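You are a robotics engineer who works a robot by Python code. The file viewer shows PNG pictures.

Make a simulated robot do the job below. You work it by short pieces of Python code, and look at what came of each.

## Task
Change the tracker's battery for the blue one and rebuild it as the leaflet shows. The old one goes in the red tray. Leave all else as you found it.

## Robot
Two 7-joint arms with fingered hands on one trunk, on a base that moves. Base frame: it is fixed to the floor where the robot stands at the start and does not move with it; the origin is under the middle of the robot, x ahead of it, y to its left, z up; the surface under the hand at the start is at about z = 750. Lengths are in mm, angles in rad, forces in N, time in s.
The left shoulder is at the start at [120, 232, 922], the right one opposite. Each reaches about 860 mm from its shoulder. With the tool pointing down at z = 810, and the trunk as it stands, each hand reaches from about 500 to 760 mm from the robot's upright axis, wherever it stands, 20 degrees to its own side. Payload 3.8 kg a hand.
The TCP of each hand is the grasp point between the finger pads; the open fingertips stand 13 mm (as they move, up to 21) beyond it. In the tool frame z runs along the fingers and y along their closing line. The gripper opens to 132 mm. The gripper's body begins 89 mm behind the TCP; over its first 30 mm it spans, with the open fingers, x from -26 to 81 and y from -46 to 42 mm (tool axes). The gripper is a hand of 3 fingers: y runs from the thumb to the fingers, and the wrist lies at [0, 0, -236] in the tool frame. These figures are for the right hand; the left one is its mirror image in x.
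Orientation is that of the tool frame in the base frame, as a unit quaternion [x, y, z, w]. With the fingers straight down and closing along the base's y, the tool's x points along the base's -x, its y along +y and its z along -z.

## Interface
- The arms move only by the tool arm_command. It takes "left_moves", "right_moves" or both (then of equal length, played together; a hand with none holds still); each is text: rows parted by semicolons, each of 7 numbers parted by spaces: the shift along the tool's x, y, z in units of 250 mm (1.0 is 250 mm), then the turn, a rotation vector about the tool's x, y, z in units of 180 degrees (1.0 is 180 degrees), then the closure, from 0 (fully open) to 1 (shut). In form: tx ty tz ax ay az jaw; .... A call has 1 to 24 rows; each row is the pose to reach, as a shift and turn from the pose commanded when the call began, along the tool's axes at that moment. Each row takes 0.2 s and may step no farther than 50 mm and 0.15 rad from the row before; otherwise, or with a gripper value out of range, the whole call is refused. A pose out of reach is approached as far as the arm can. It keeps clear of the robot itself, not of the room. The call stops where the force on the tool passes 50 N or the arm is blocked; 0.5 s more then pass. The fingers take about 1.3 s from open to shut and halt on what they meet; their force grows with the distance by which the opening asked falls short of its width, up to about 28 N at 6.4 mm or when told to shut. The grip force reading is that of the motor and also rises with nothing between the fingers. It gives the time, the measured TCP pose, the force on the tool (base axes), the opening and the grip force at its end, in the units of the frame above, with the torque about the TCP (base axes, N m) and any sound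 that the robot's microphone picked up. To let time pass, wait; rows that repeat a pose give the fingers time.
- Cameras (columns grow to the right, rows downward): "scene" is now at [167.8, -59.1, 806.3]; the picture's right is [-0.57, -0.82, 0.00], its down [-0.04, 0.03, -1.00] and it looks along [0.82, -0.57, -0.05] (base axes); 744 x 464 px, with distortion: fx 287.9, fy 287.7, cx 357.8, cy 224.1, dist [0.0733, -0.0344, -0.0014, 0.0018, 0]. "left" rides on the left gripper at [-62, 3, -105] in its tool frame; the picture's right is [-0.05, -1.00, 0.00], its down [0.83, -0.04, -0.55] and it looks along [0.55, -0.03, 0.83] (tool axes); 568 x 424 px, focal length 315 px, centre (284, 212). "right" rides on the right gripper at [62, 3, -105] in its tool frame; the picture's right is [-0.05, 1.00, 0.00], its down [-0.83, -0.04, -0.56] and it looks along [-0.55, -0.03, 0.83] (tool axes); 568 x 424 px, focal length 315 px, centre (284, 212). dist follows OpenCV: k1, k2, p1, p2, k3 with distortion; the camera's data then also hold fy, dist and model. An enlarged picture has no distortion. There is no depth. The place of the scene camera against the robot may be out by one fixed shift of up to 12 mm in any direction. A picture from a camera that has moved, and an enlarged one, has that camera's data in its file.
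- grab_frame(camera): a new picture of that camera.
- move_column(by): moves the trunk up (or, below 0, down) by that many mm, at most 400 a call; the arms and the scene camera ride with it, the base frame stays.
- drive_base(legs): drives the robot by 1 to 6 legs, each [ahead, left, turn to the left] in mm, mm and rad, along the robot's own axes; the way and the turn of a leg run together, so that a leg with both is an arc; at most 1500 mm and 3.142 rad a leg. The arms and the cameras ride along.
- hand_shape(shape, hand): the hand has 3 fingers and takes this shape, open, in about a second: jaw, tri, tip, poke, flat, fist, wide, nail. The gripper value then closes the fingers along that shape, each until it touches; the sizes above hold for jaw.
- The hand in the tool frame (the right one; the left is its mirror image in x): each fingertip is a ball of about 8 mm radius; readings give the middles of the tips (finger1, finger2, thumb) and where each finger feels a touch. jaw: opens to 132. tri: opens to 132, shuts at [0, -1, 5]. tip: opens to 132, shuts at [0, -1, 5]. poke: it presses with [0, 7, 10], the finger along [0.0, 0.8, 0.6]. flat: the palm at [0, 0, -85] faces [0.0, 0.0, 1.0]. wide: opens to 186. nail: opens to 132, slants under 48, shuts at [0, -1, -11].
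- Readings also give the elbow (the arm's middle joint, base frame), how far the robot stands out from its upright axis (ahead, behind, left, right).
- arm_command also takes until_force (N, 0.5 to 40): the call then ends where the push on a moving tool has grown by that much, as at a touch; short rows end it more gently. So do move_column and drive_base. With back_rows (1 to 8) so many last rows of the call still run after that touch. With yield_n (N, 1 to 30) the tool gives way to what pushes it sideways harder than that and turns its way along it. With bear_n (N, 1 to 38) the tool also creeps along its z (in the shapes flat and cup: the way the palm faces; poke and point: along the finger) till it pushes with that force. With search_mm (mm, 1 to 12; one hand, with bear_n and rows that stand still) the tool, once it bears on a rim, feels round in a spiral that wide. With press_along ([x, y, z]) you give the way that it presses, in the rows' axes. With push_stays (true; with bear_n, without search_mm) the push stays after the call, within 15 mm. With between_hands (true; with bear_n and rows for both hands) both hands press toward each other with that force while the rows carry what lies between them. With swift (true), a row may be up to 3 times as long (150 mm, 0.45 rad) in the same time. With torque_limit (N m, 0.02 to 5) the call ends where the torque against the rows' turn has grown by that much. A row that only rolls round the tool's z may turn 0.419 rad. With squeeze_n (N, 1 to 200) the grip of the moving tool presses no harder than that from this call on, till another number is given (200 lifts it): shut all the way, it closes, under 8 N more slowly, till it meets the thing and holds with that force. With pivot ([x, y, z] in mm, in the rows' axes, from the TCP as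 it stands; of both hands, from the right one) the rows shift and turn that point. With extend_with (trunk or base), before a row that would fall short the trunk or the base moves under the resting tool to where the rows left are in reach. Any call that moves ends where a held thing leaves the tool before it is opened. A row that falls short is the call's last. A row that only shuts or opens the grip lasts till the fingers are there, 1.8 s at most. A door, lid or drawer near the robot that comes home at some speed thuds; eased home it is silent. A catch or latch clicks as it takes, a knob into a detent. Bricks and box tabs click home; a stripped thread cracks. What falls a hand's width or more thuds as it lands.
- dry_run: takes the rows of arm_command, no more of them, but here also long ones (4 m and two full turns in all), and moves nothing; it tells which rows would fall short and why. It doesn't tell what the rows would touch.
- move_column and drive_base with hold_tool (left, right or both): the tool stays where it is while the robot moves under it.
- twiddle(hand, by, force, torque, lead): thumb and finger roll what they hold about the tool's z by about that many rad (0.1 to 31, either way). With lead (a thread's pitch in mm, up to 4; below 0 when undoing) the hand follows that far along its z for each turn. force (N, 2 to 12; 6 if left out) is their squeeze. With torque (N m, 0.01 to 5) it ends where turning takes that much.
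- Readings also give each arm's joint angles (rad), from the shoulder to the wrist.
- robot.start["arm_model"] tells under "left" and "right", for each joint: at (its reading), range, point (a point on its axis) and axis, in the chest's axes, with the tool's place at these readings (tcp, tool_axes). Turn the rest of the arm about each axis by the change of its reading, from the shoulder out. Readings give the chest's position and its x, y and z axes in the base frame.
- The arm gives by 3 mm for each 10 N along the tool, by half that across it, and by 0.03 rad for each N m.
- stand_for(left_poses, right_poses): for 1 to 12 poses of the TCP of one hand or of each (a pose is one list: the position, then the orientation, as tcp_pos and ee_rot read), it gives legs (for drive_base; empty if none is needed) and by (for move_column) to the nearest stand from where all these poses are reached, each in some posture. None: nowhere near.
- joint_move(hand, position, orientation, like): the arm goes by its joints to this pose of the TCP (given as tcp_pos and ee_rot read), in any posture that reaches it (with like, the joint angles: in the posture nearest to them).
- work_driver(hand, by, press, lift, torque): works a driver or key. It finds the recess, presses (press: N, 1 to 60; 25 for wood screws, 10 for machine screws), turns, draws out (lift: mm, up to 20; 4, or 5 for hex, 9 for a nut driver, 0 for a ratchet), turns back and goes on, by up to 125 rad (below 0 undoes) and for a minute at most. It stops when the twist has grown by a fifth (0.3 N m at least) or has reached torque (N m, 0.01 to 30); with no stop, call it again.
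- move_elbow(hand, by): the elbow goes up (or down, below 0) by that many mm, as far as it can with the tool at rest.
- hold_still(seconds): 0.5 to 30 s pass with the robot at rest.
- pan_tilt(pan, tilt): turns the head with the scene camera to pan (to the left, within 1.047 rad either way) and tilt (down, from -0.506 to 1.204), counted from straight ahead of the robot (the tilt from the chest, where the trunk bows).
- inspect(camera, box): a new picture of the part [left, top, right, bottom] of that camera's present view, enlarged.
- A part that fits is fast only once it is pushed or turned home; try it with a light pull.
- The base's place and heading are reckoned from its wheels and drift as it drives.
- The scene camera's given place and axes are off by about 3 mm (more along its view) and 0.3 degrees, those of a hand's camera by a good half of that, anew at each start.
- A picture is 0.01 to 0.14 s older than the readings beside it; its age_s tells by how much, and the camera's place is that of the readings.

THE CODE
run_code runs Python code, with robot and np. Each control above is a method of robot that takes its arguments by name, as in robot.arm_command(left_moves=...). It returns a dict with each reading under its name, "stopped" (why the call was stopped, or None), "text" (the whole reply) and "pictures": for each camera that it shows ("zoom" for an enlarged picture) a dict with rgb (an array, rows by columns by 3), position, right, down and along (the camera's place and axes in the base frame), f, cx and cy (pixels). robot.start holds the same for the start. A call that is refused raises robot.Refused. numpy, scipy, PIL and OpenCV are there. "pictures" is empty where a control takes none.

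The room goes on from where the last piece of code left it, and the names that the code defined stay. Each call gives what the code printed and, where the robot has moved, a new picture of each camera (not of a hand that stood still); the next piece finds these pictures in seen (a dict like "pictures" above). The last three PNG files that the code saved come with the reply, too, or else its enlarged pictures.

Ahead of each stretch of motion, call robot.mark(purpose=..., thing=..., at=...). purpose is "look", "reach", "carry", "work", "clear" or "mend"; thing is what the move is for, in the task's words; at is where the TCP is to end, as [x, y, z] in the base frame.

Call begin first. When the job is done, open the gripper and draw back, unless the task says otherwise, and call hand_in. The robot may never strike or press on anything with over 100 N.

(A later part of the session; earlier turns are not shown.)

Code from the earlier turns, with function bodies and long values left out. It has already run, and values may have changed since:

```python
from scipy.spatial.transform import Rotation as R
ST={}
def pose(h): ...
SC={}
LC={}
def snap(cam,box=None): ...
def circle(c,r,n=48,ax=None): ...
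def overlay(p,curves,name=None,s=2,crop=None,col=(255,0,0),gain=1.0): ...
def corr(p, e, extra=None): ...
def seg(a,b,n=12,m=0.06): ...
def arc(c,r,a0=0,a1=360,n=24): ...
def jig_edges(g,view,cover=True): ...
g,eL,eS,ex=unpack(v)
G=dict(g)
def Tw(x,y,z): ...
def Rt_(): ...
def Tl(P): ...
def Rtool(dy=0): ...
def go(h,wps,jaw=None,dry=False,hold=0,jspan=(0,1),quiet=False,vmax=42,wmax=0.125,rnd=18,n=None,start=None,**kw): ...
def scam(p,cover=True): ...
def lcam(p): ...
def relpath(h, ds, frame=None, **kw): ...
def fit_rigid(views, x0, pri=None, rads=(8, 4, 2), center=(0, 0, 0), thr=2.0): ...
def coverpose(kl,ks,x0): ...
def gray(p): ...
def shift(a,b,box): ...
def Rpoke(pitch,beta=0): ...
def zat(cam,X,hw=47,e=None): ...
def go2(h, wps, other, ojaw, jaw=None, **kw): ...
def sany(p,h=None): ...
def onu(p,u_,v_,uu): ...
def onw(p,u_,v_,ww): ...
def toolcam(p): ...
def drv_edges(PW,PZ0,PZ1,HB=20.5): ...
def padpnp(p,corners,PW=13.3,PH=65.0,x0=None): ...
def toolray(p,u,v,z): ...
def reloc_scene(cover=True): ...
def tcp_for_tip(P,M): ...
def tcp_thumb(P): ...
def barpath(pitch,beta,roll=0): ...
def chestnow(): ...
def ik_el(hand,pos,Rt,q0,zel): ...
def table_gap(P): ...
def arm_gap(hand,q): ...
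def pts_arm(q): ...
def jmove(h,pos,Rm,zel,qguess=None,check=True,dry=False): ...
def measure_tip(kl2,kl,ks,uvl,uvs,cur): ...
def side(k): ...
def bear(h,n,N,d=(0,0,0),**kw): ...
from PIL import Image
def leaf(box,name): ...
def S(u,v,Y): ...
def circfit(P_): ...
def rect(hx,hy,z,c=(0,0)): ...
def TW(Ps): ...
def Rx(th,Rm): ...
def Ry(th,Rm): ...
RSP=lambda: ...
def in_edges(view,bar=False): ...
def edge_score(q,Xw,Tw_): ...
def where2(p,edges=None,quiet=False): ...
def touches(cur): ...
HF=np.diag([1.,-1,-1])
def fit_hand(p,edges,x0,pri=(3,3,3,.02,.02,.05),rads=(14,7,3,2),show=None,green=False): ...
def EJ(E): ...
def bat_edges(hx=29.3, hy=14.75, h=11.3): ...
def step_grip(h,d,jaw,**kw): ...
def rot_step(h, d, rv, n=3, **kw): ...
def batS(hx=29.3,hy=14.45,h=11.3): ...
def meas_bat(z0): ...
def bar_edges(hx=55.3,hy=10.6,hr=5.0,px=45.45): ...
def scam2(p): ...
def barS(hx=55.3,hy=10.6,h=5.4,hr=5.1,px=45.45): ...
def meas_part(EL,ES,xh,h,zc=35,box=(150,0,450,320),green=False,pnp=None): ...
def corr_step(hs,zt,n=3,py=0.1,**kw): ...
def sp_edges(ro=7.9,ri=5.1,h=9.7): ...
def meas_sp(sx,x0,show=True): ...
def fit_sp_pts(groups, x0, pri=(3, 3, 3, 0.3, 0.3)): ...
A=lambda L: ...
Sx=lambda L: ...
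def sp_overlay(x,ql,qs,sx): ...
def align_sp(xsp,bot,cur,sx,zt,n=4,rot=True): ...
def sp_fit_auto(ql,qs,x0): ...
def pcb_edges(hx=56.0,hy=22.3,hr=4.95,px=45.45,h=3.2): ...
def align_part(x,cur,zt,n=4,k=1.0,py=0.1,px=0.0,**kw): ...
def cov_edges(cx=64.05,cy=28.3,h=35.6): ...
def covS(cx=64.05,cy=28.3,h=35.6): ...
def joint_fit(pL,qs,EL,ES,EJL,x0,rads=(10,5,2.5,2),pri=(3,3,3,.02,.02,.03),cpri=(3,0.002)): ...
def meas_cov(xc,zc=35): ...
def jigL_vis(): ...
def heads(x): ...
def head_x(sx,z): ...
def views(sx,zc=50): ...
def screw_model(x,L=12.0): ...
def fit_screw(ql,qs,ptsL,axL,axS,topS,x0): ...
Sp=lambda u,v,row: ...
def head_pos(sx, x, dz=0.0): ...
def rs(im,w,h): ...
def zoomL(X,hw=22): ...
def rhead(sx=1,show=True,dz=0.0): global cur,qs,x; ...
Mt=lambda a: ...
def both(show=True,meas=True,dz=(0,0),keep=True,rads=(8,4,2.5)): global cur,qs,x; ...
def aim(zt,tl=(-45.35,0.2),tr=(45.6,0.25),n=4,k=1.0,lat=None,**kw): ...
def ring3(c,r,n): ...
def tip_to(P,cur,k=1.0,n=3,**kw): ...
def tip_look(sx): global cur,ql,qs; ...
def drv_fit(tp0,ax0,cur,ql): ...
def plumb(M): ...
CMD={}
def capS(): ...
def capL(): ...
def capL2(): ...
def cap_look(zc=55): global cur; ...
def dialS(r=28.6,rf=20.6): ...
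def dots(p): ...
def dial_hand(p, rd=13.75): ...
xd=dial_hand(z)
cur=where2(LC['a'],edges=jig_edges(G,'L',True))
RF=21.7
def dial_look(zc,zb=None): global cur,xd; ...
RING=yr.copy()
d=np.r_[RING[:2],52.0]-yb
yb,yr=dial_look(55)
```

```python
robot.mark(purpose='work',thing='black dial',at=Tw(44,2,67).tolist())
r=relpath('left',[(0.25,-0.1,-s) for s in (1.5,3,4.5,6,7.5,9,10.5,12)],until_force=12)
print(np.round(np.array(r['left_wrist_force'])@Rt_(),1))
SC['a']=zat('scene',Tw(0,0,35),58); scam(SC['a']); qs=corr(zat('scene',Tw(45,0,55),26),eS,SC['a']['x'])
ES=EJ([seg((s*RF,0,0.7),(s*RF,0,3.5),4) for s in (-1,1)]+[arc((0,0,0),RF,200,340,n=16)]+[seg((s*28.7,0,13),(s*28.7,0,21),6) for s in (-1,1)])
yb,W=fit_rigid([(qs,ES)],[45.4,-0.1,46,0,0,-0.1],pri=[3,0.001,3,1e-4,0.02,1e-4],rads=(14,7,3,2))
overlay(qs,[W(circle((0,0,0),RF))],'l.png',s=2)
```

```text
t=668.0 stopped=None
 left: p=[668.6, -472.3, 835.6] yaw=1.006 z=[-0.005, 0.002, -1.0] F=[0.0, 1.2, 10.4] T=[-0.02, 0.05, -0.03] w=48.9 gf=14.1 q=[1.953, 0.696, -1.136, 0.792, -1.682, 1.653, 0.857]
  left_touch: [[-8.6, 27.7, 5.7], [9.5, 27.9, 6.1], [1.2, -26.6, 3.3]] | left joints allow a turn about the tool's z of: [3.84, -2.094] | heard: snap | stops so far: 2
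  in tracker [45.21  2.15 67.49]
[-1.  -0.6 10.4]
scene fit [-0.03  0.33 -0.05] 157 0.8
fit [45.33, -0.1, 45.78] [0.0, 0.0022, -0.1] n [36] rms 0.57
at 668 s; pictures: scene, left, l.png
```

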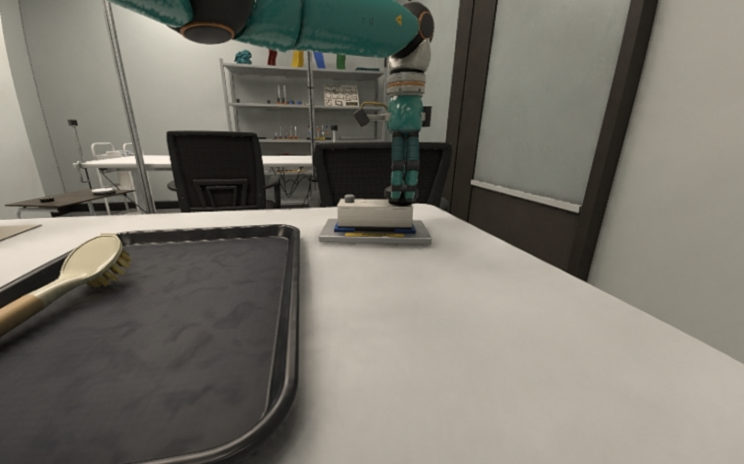

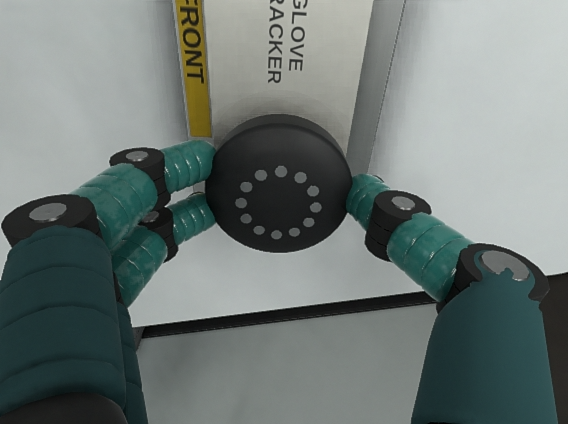

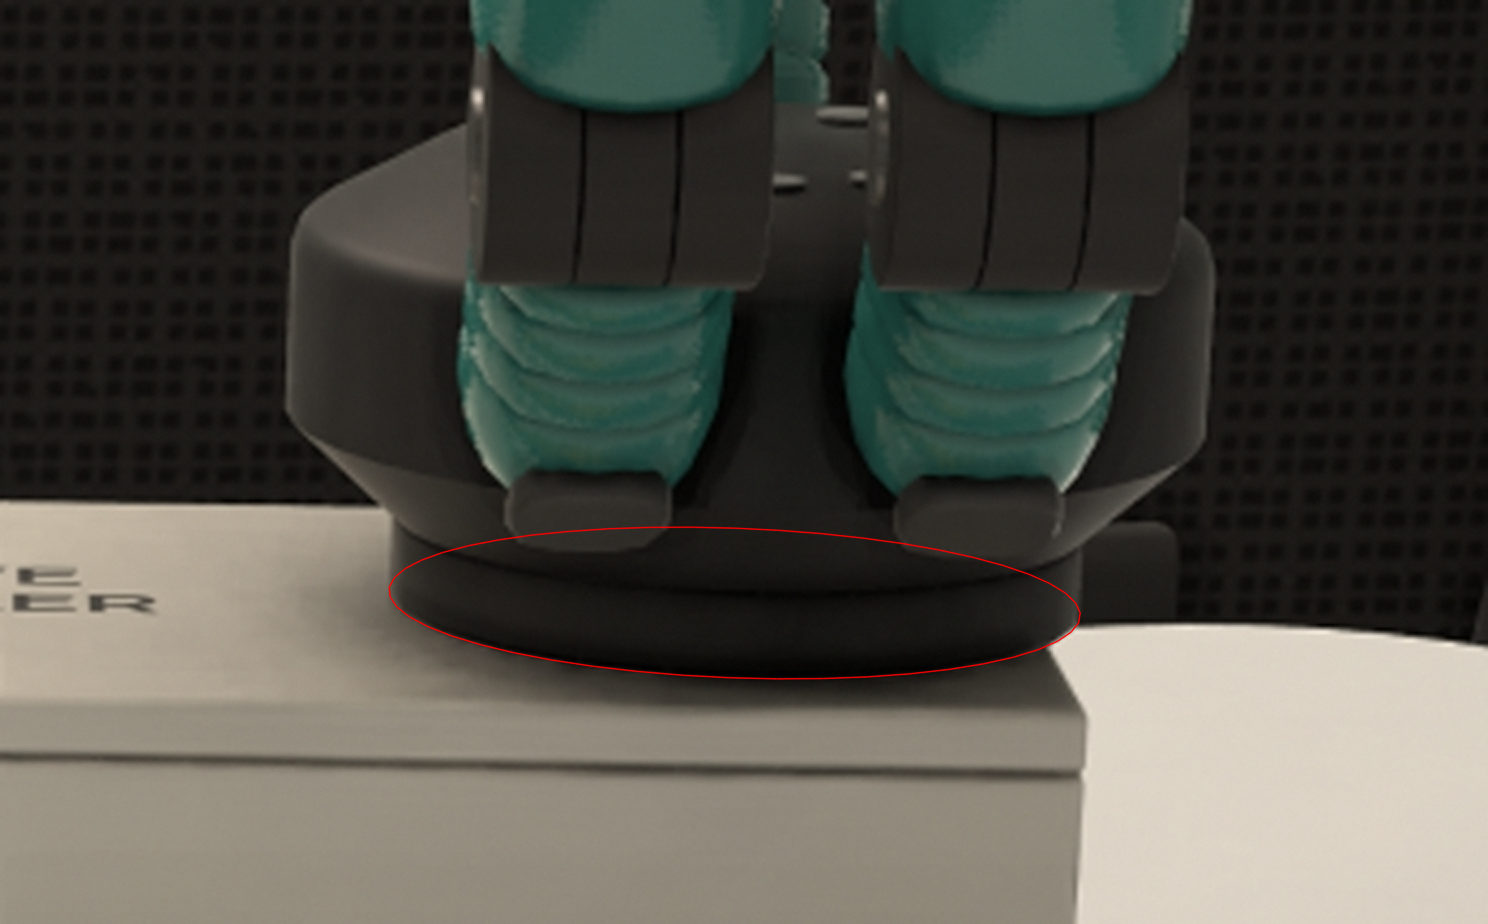

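```python
robot.mark(purpose='clear',thing='black dial',at=Tw(45,2,105).tolist())
r=step_grip('left',(0,0,5.0),0.44)
p0=CMD['left'][0]
robot.mark(purpose='reach',thing='grey cap',at=Tw(-45.3,-37,74).tolist())
Pg=Tw(-45.3,0.4-37.5,78)
r=go('left',[(p0+[0,0,36],Rtool(0)),(Tw(-20,-26,103),Rtool(0)),(Pg+[0,0,10],Rtool(0)),(Pg,Rtool(0))],jaw=0.6,jspan=(0.4,0.85),rnd=8,vmax=35)
LC['a']=snap('left')[0]; cur=where2(LC['a'],edges=jig_edges(G,'L',True)); th=Tl(cur[0]+cur[1]@np.array(ST['left_fingertips'][2])); print('thumb',th)
ps=zat('scene',Tw(-10,0,55),40); Image.fromarray(np.hstack([LC['a']['rgb'],ps['rgb'][:424]])).save('v.png')
```

```text
t=669.3 stopped=None
 left: p=[668.2, -470.9, 834.6] yaw=1.006 z=[-0.006, 0.006, -1.0] F=[-0.2, 0.4, -0.4] T=[0.01, -0.03, 0.04] w=73.3 gf=0.0 q=[1.951, 0.698, -1.138, 0.796, -1.681, 1.656, 0.859]
  left joints allow a turn about the tool's z of: [3.84, -2.094] | stops so far: 2
  tips [[-11.4, 43.5, 5.4], [11.4, 44.6, 3.9], [-0.7, -46.1, 4.4]] F [-0.2 -0.4 -0.4]
t=671.4 stopped=None
 left: p=[680.2, -375.2, 845.7] yaw=1.011 z=[-0.004, -0.0, -1.0] F=[0.6, 0.0, -0.6] T=[0.01, 0.02, 0.02] w=52.1 gf=0.0 q=[1.817, 1.054, -1.072, 1.337, -1.611, 1.682, 1.033]
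  left joints allow a turn about the tool's z of: [4.014, -1.92] | stops so far: 2
  err [-3.53 -0.38 -0.41] [-0.0002, 0.0045, 0.0029] in tracker [-43.09 -39.88  77.59] tips [[-12.1, 33.3, 5.1], [11.6, 33.7, 5.1], [-0.1, -34.4, 4.4]] chest z 1050.5
PnP tcp [-41.97 -39.63  80.13] rot [-0.0052, -0.0033, 0.005] | cam-read [-43.07 -39.18  78.37] | read [-43.09 -39.88  77.59] | n 153 score 131 rms 0.53
thumb [-42.23  -5.25  75.55]
at 671 s; pictures: scene, left, v.png
```

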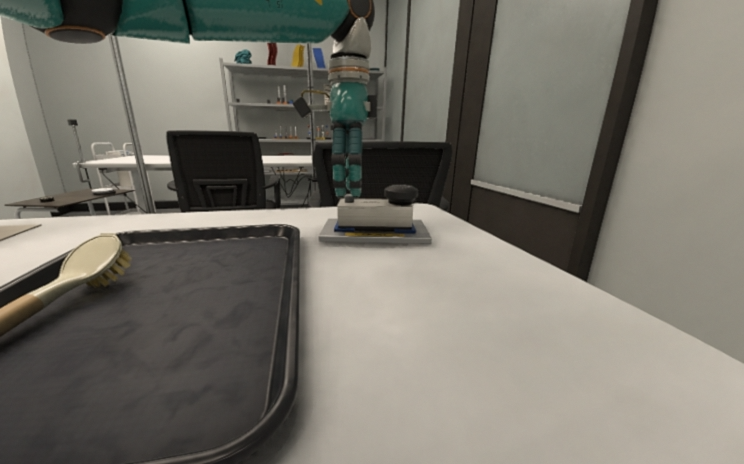

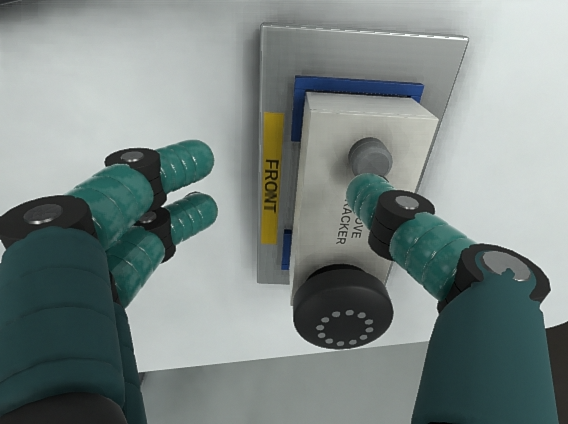

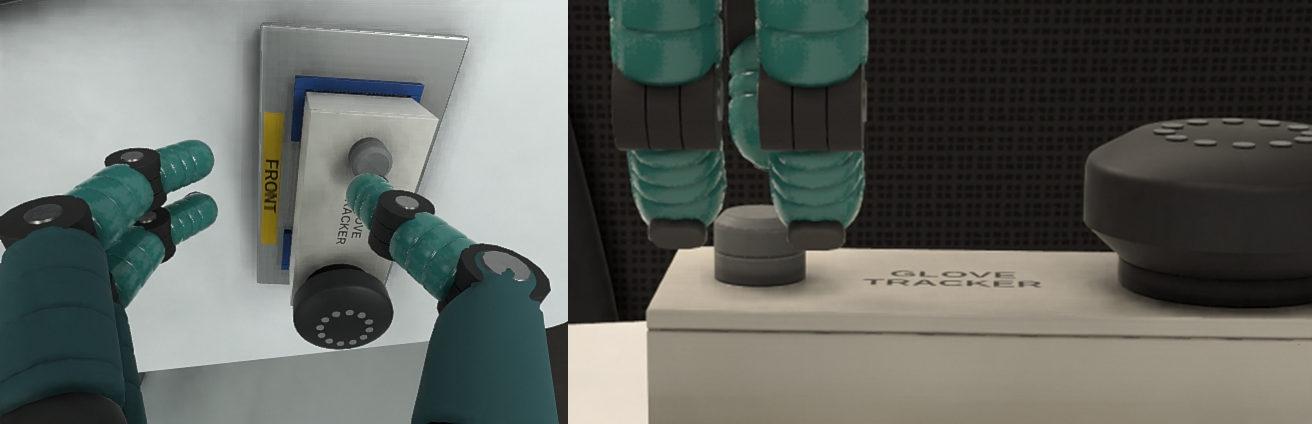

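```python
robot.mark(purpose='work',thing='grey cap',at=Tw(-45.3,-36.5,70).tolist())
r=relpath('left',[(-1.8,2.2,-2.5),(-2.4,2.9,-5.5)]+[(-2.4,2.9,-s) for s in (8,10,12,14,16)],until_force=8)
print(np.round(np.array(r['left_wrist_force'])@Rt_(),1))
LC['a']=snap('left',[290,110,450,230])[0]; ps=zat('scene',Tw(-45,0,58),18); Image.fromarray(np.hstack([LC['a']['rgb'],ps['rgb'][:424]])).save('v.png')
```

```text
t=673.5 stopped=stopped in row 7 (left hand): the force on the tool changed by as much as was asked; the commanded pose now lies on the row's line, as far along as the tool got
 left: p=[685.8, -375.9, 837.5] yaw=1.012 z=[0.003, -0.01, -1.0] F=[-0.4, 0.8, 2.7] T=[-0.03, -0.08, 0.01] w=52.4 gf=0.1 q=[1.801, 1.052, -1.075, 1.326, -1.627, 1.66, 1.021]
  left_touch: [-, -, [-2.5, -39.2, 13.9]] | left joints allow a turn about the tool's z of: [4.014, -1.92] | stops so far: 2 | stopped in row 7 (left hand): the force on the tool changed by as much as was asked; the commanded pose now lies on the row's line, as far along as the tool got
  in tracker [-45.49 -34.77  69.39]
[-0.5 -0.8  2.7]
at 673 s; pictures: scene, left, v.png
```

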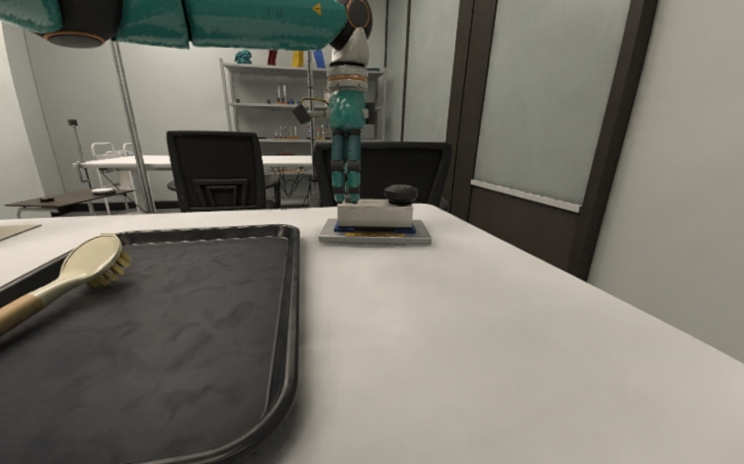

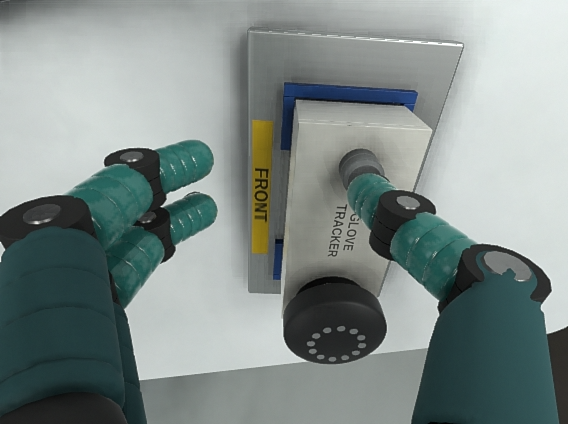

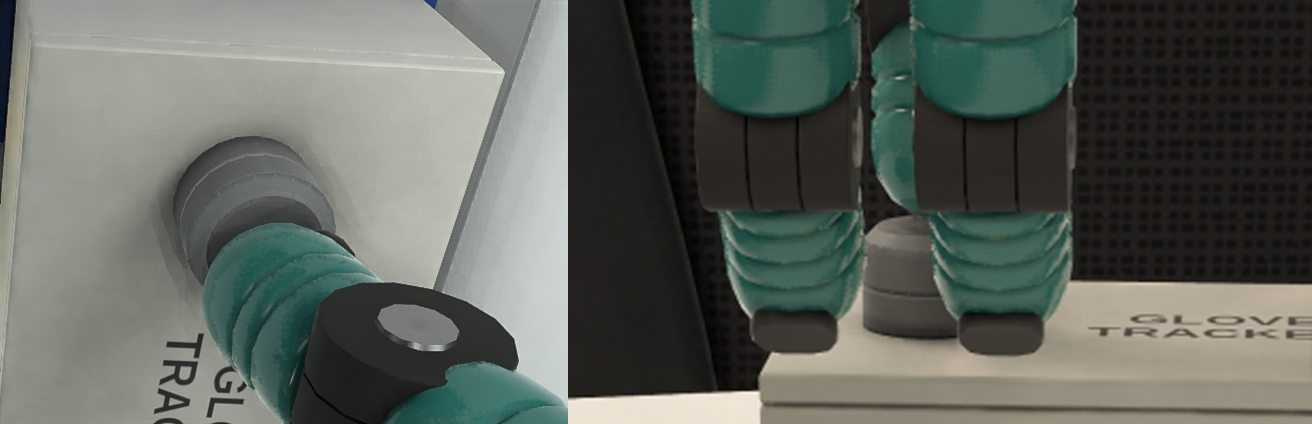

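```python
p0,M0=pose('left'); Pt=Tw(-150,-170,235)
robot.mark(purpose='clear',thing='tracker',at=Pt.tolist())
r=go('left',[(p0+[0,0,50],Rtool(0)),(Pt,Rtool(0))],jaw=0.0,jspan=(0.3,1))
SC['end']=zat('scene',Tw(0,0,35),58); qe=scam(SC['end'])
t0=SC['t0']; print(t0['rgb'].shape)
Image.fromarray(np.hstack([t0['rgb'][:462],SC['end']['rgb'][:462]])).save('v.png')
qc=corr(zat('scene',Tw(-45.3,0,52),12),eS,SC['end']['x']); ycap,W=fit_rigid([(qc,capS())],[-45.2,0.4,45.7,0,0,0],pri=[1,0.01,1,0.02,0.02,1e-4],rads=(8,4,2))
qs=corr(zat('scene',Tw(45,0,55),26),eS,SC['end']['x']); yb,W=fit_rigid([(qs,ES)],[45.4,-0.1,46,0,0,-0.1],pri=[3,0.001,3,1e-4,0.02,1e-4],rads=(8,4,2))
zl=zat('left',Tw(0,0,35),90); zr=zat('right',Tw(0,0,35),70)
Image.fromarray(np.hstack([zl['rgb'],zr['rgb']])).save('l.png')
```

```text
t=676.0 stopped=None
 left: p=[628.2, -217.0, 1001.8] yaw=1.003 z=[-0.008, 0.01, -1.0] F=[-0.1, 0.1, 0.4] T=[-0.01, -0.02, -0.01] w=131.2 gf=0.0 q=[1.934, 1.524, -0.888, 1.874, -1.23, 1.927, 1.246]
  left joints allow a turn about the tool's z of: [4.189, -1.745] | stops so far: 2
  err [ 0.95 -1.67 -1.31] [0.0095, 0.0075, -0.0043] in tracker [-149.1  -168.31  233.69] tips [[-11.5, 72.4, 5.0], [12.1, 73.0, 5.7], [0.2, -74.1, 3.9]] chest z 1050.1
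scene fit [ 0.02  0.42 -0.26] 157 0.83
(462, 744, 3)
fit [-45.43, 0.4, 45.5] [-0.0102, 0.0021, -0.0] n [32] rms 0.41
fit [45.44, -0.1, 45.79] [0.0, 0.0001, -0.1] n [36] rms 0.59
at 676 s; pictures: scene, left, v.png, l.png
```

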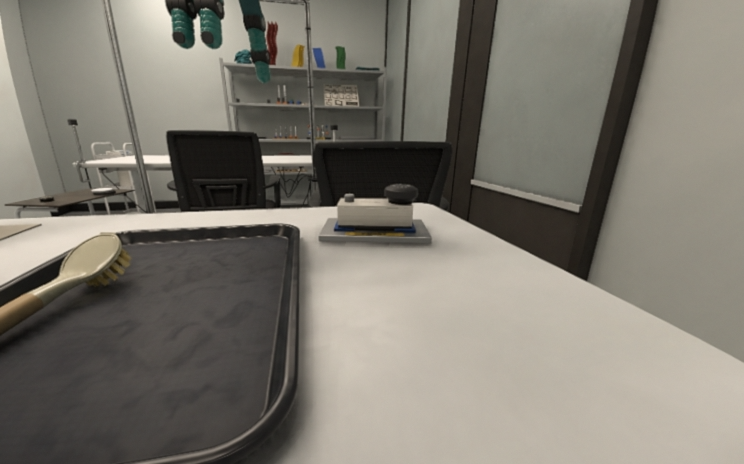

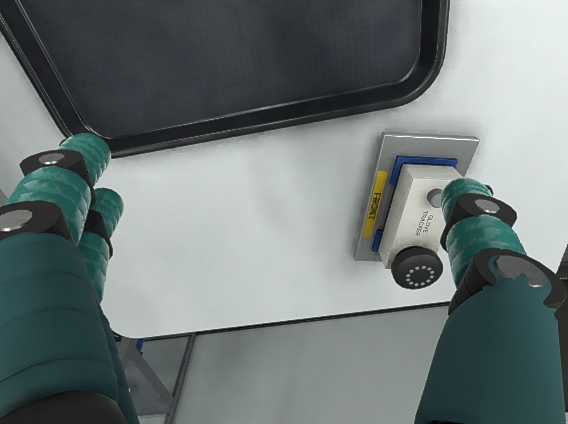

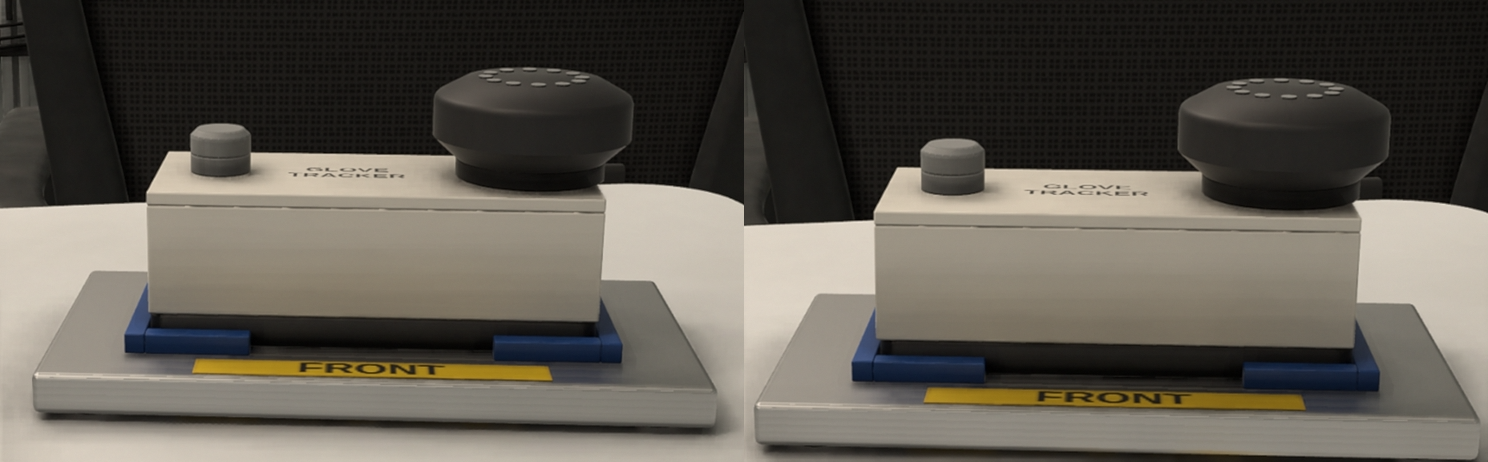

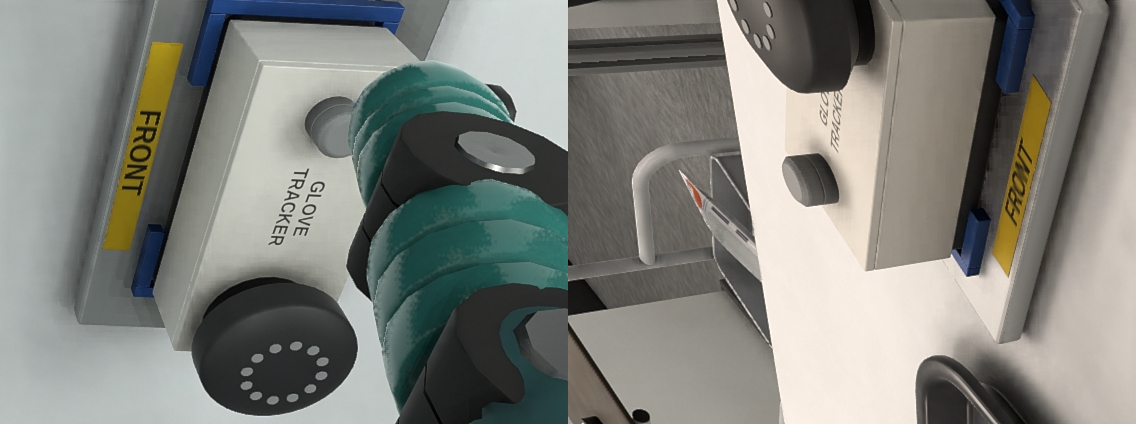

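Request:
hand_in()

```text
Handed in.
```

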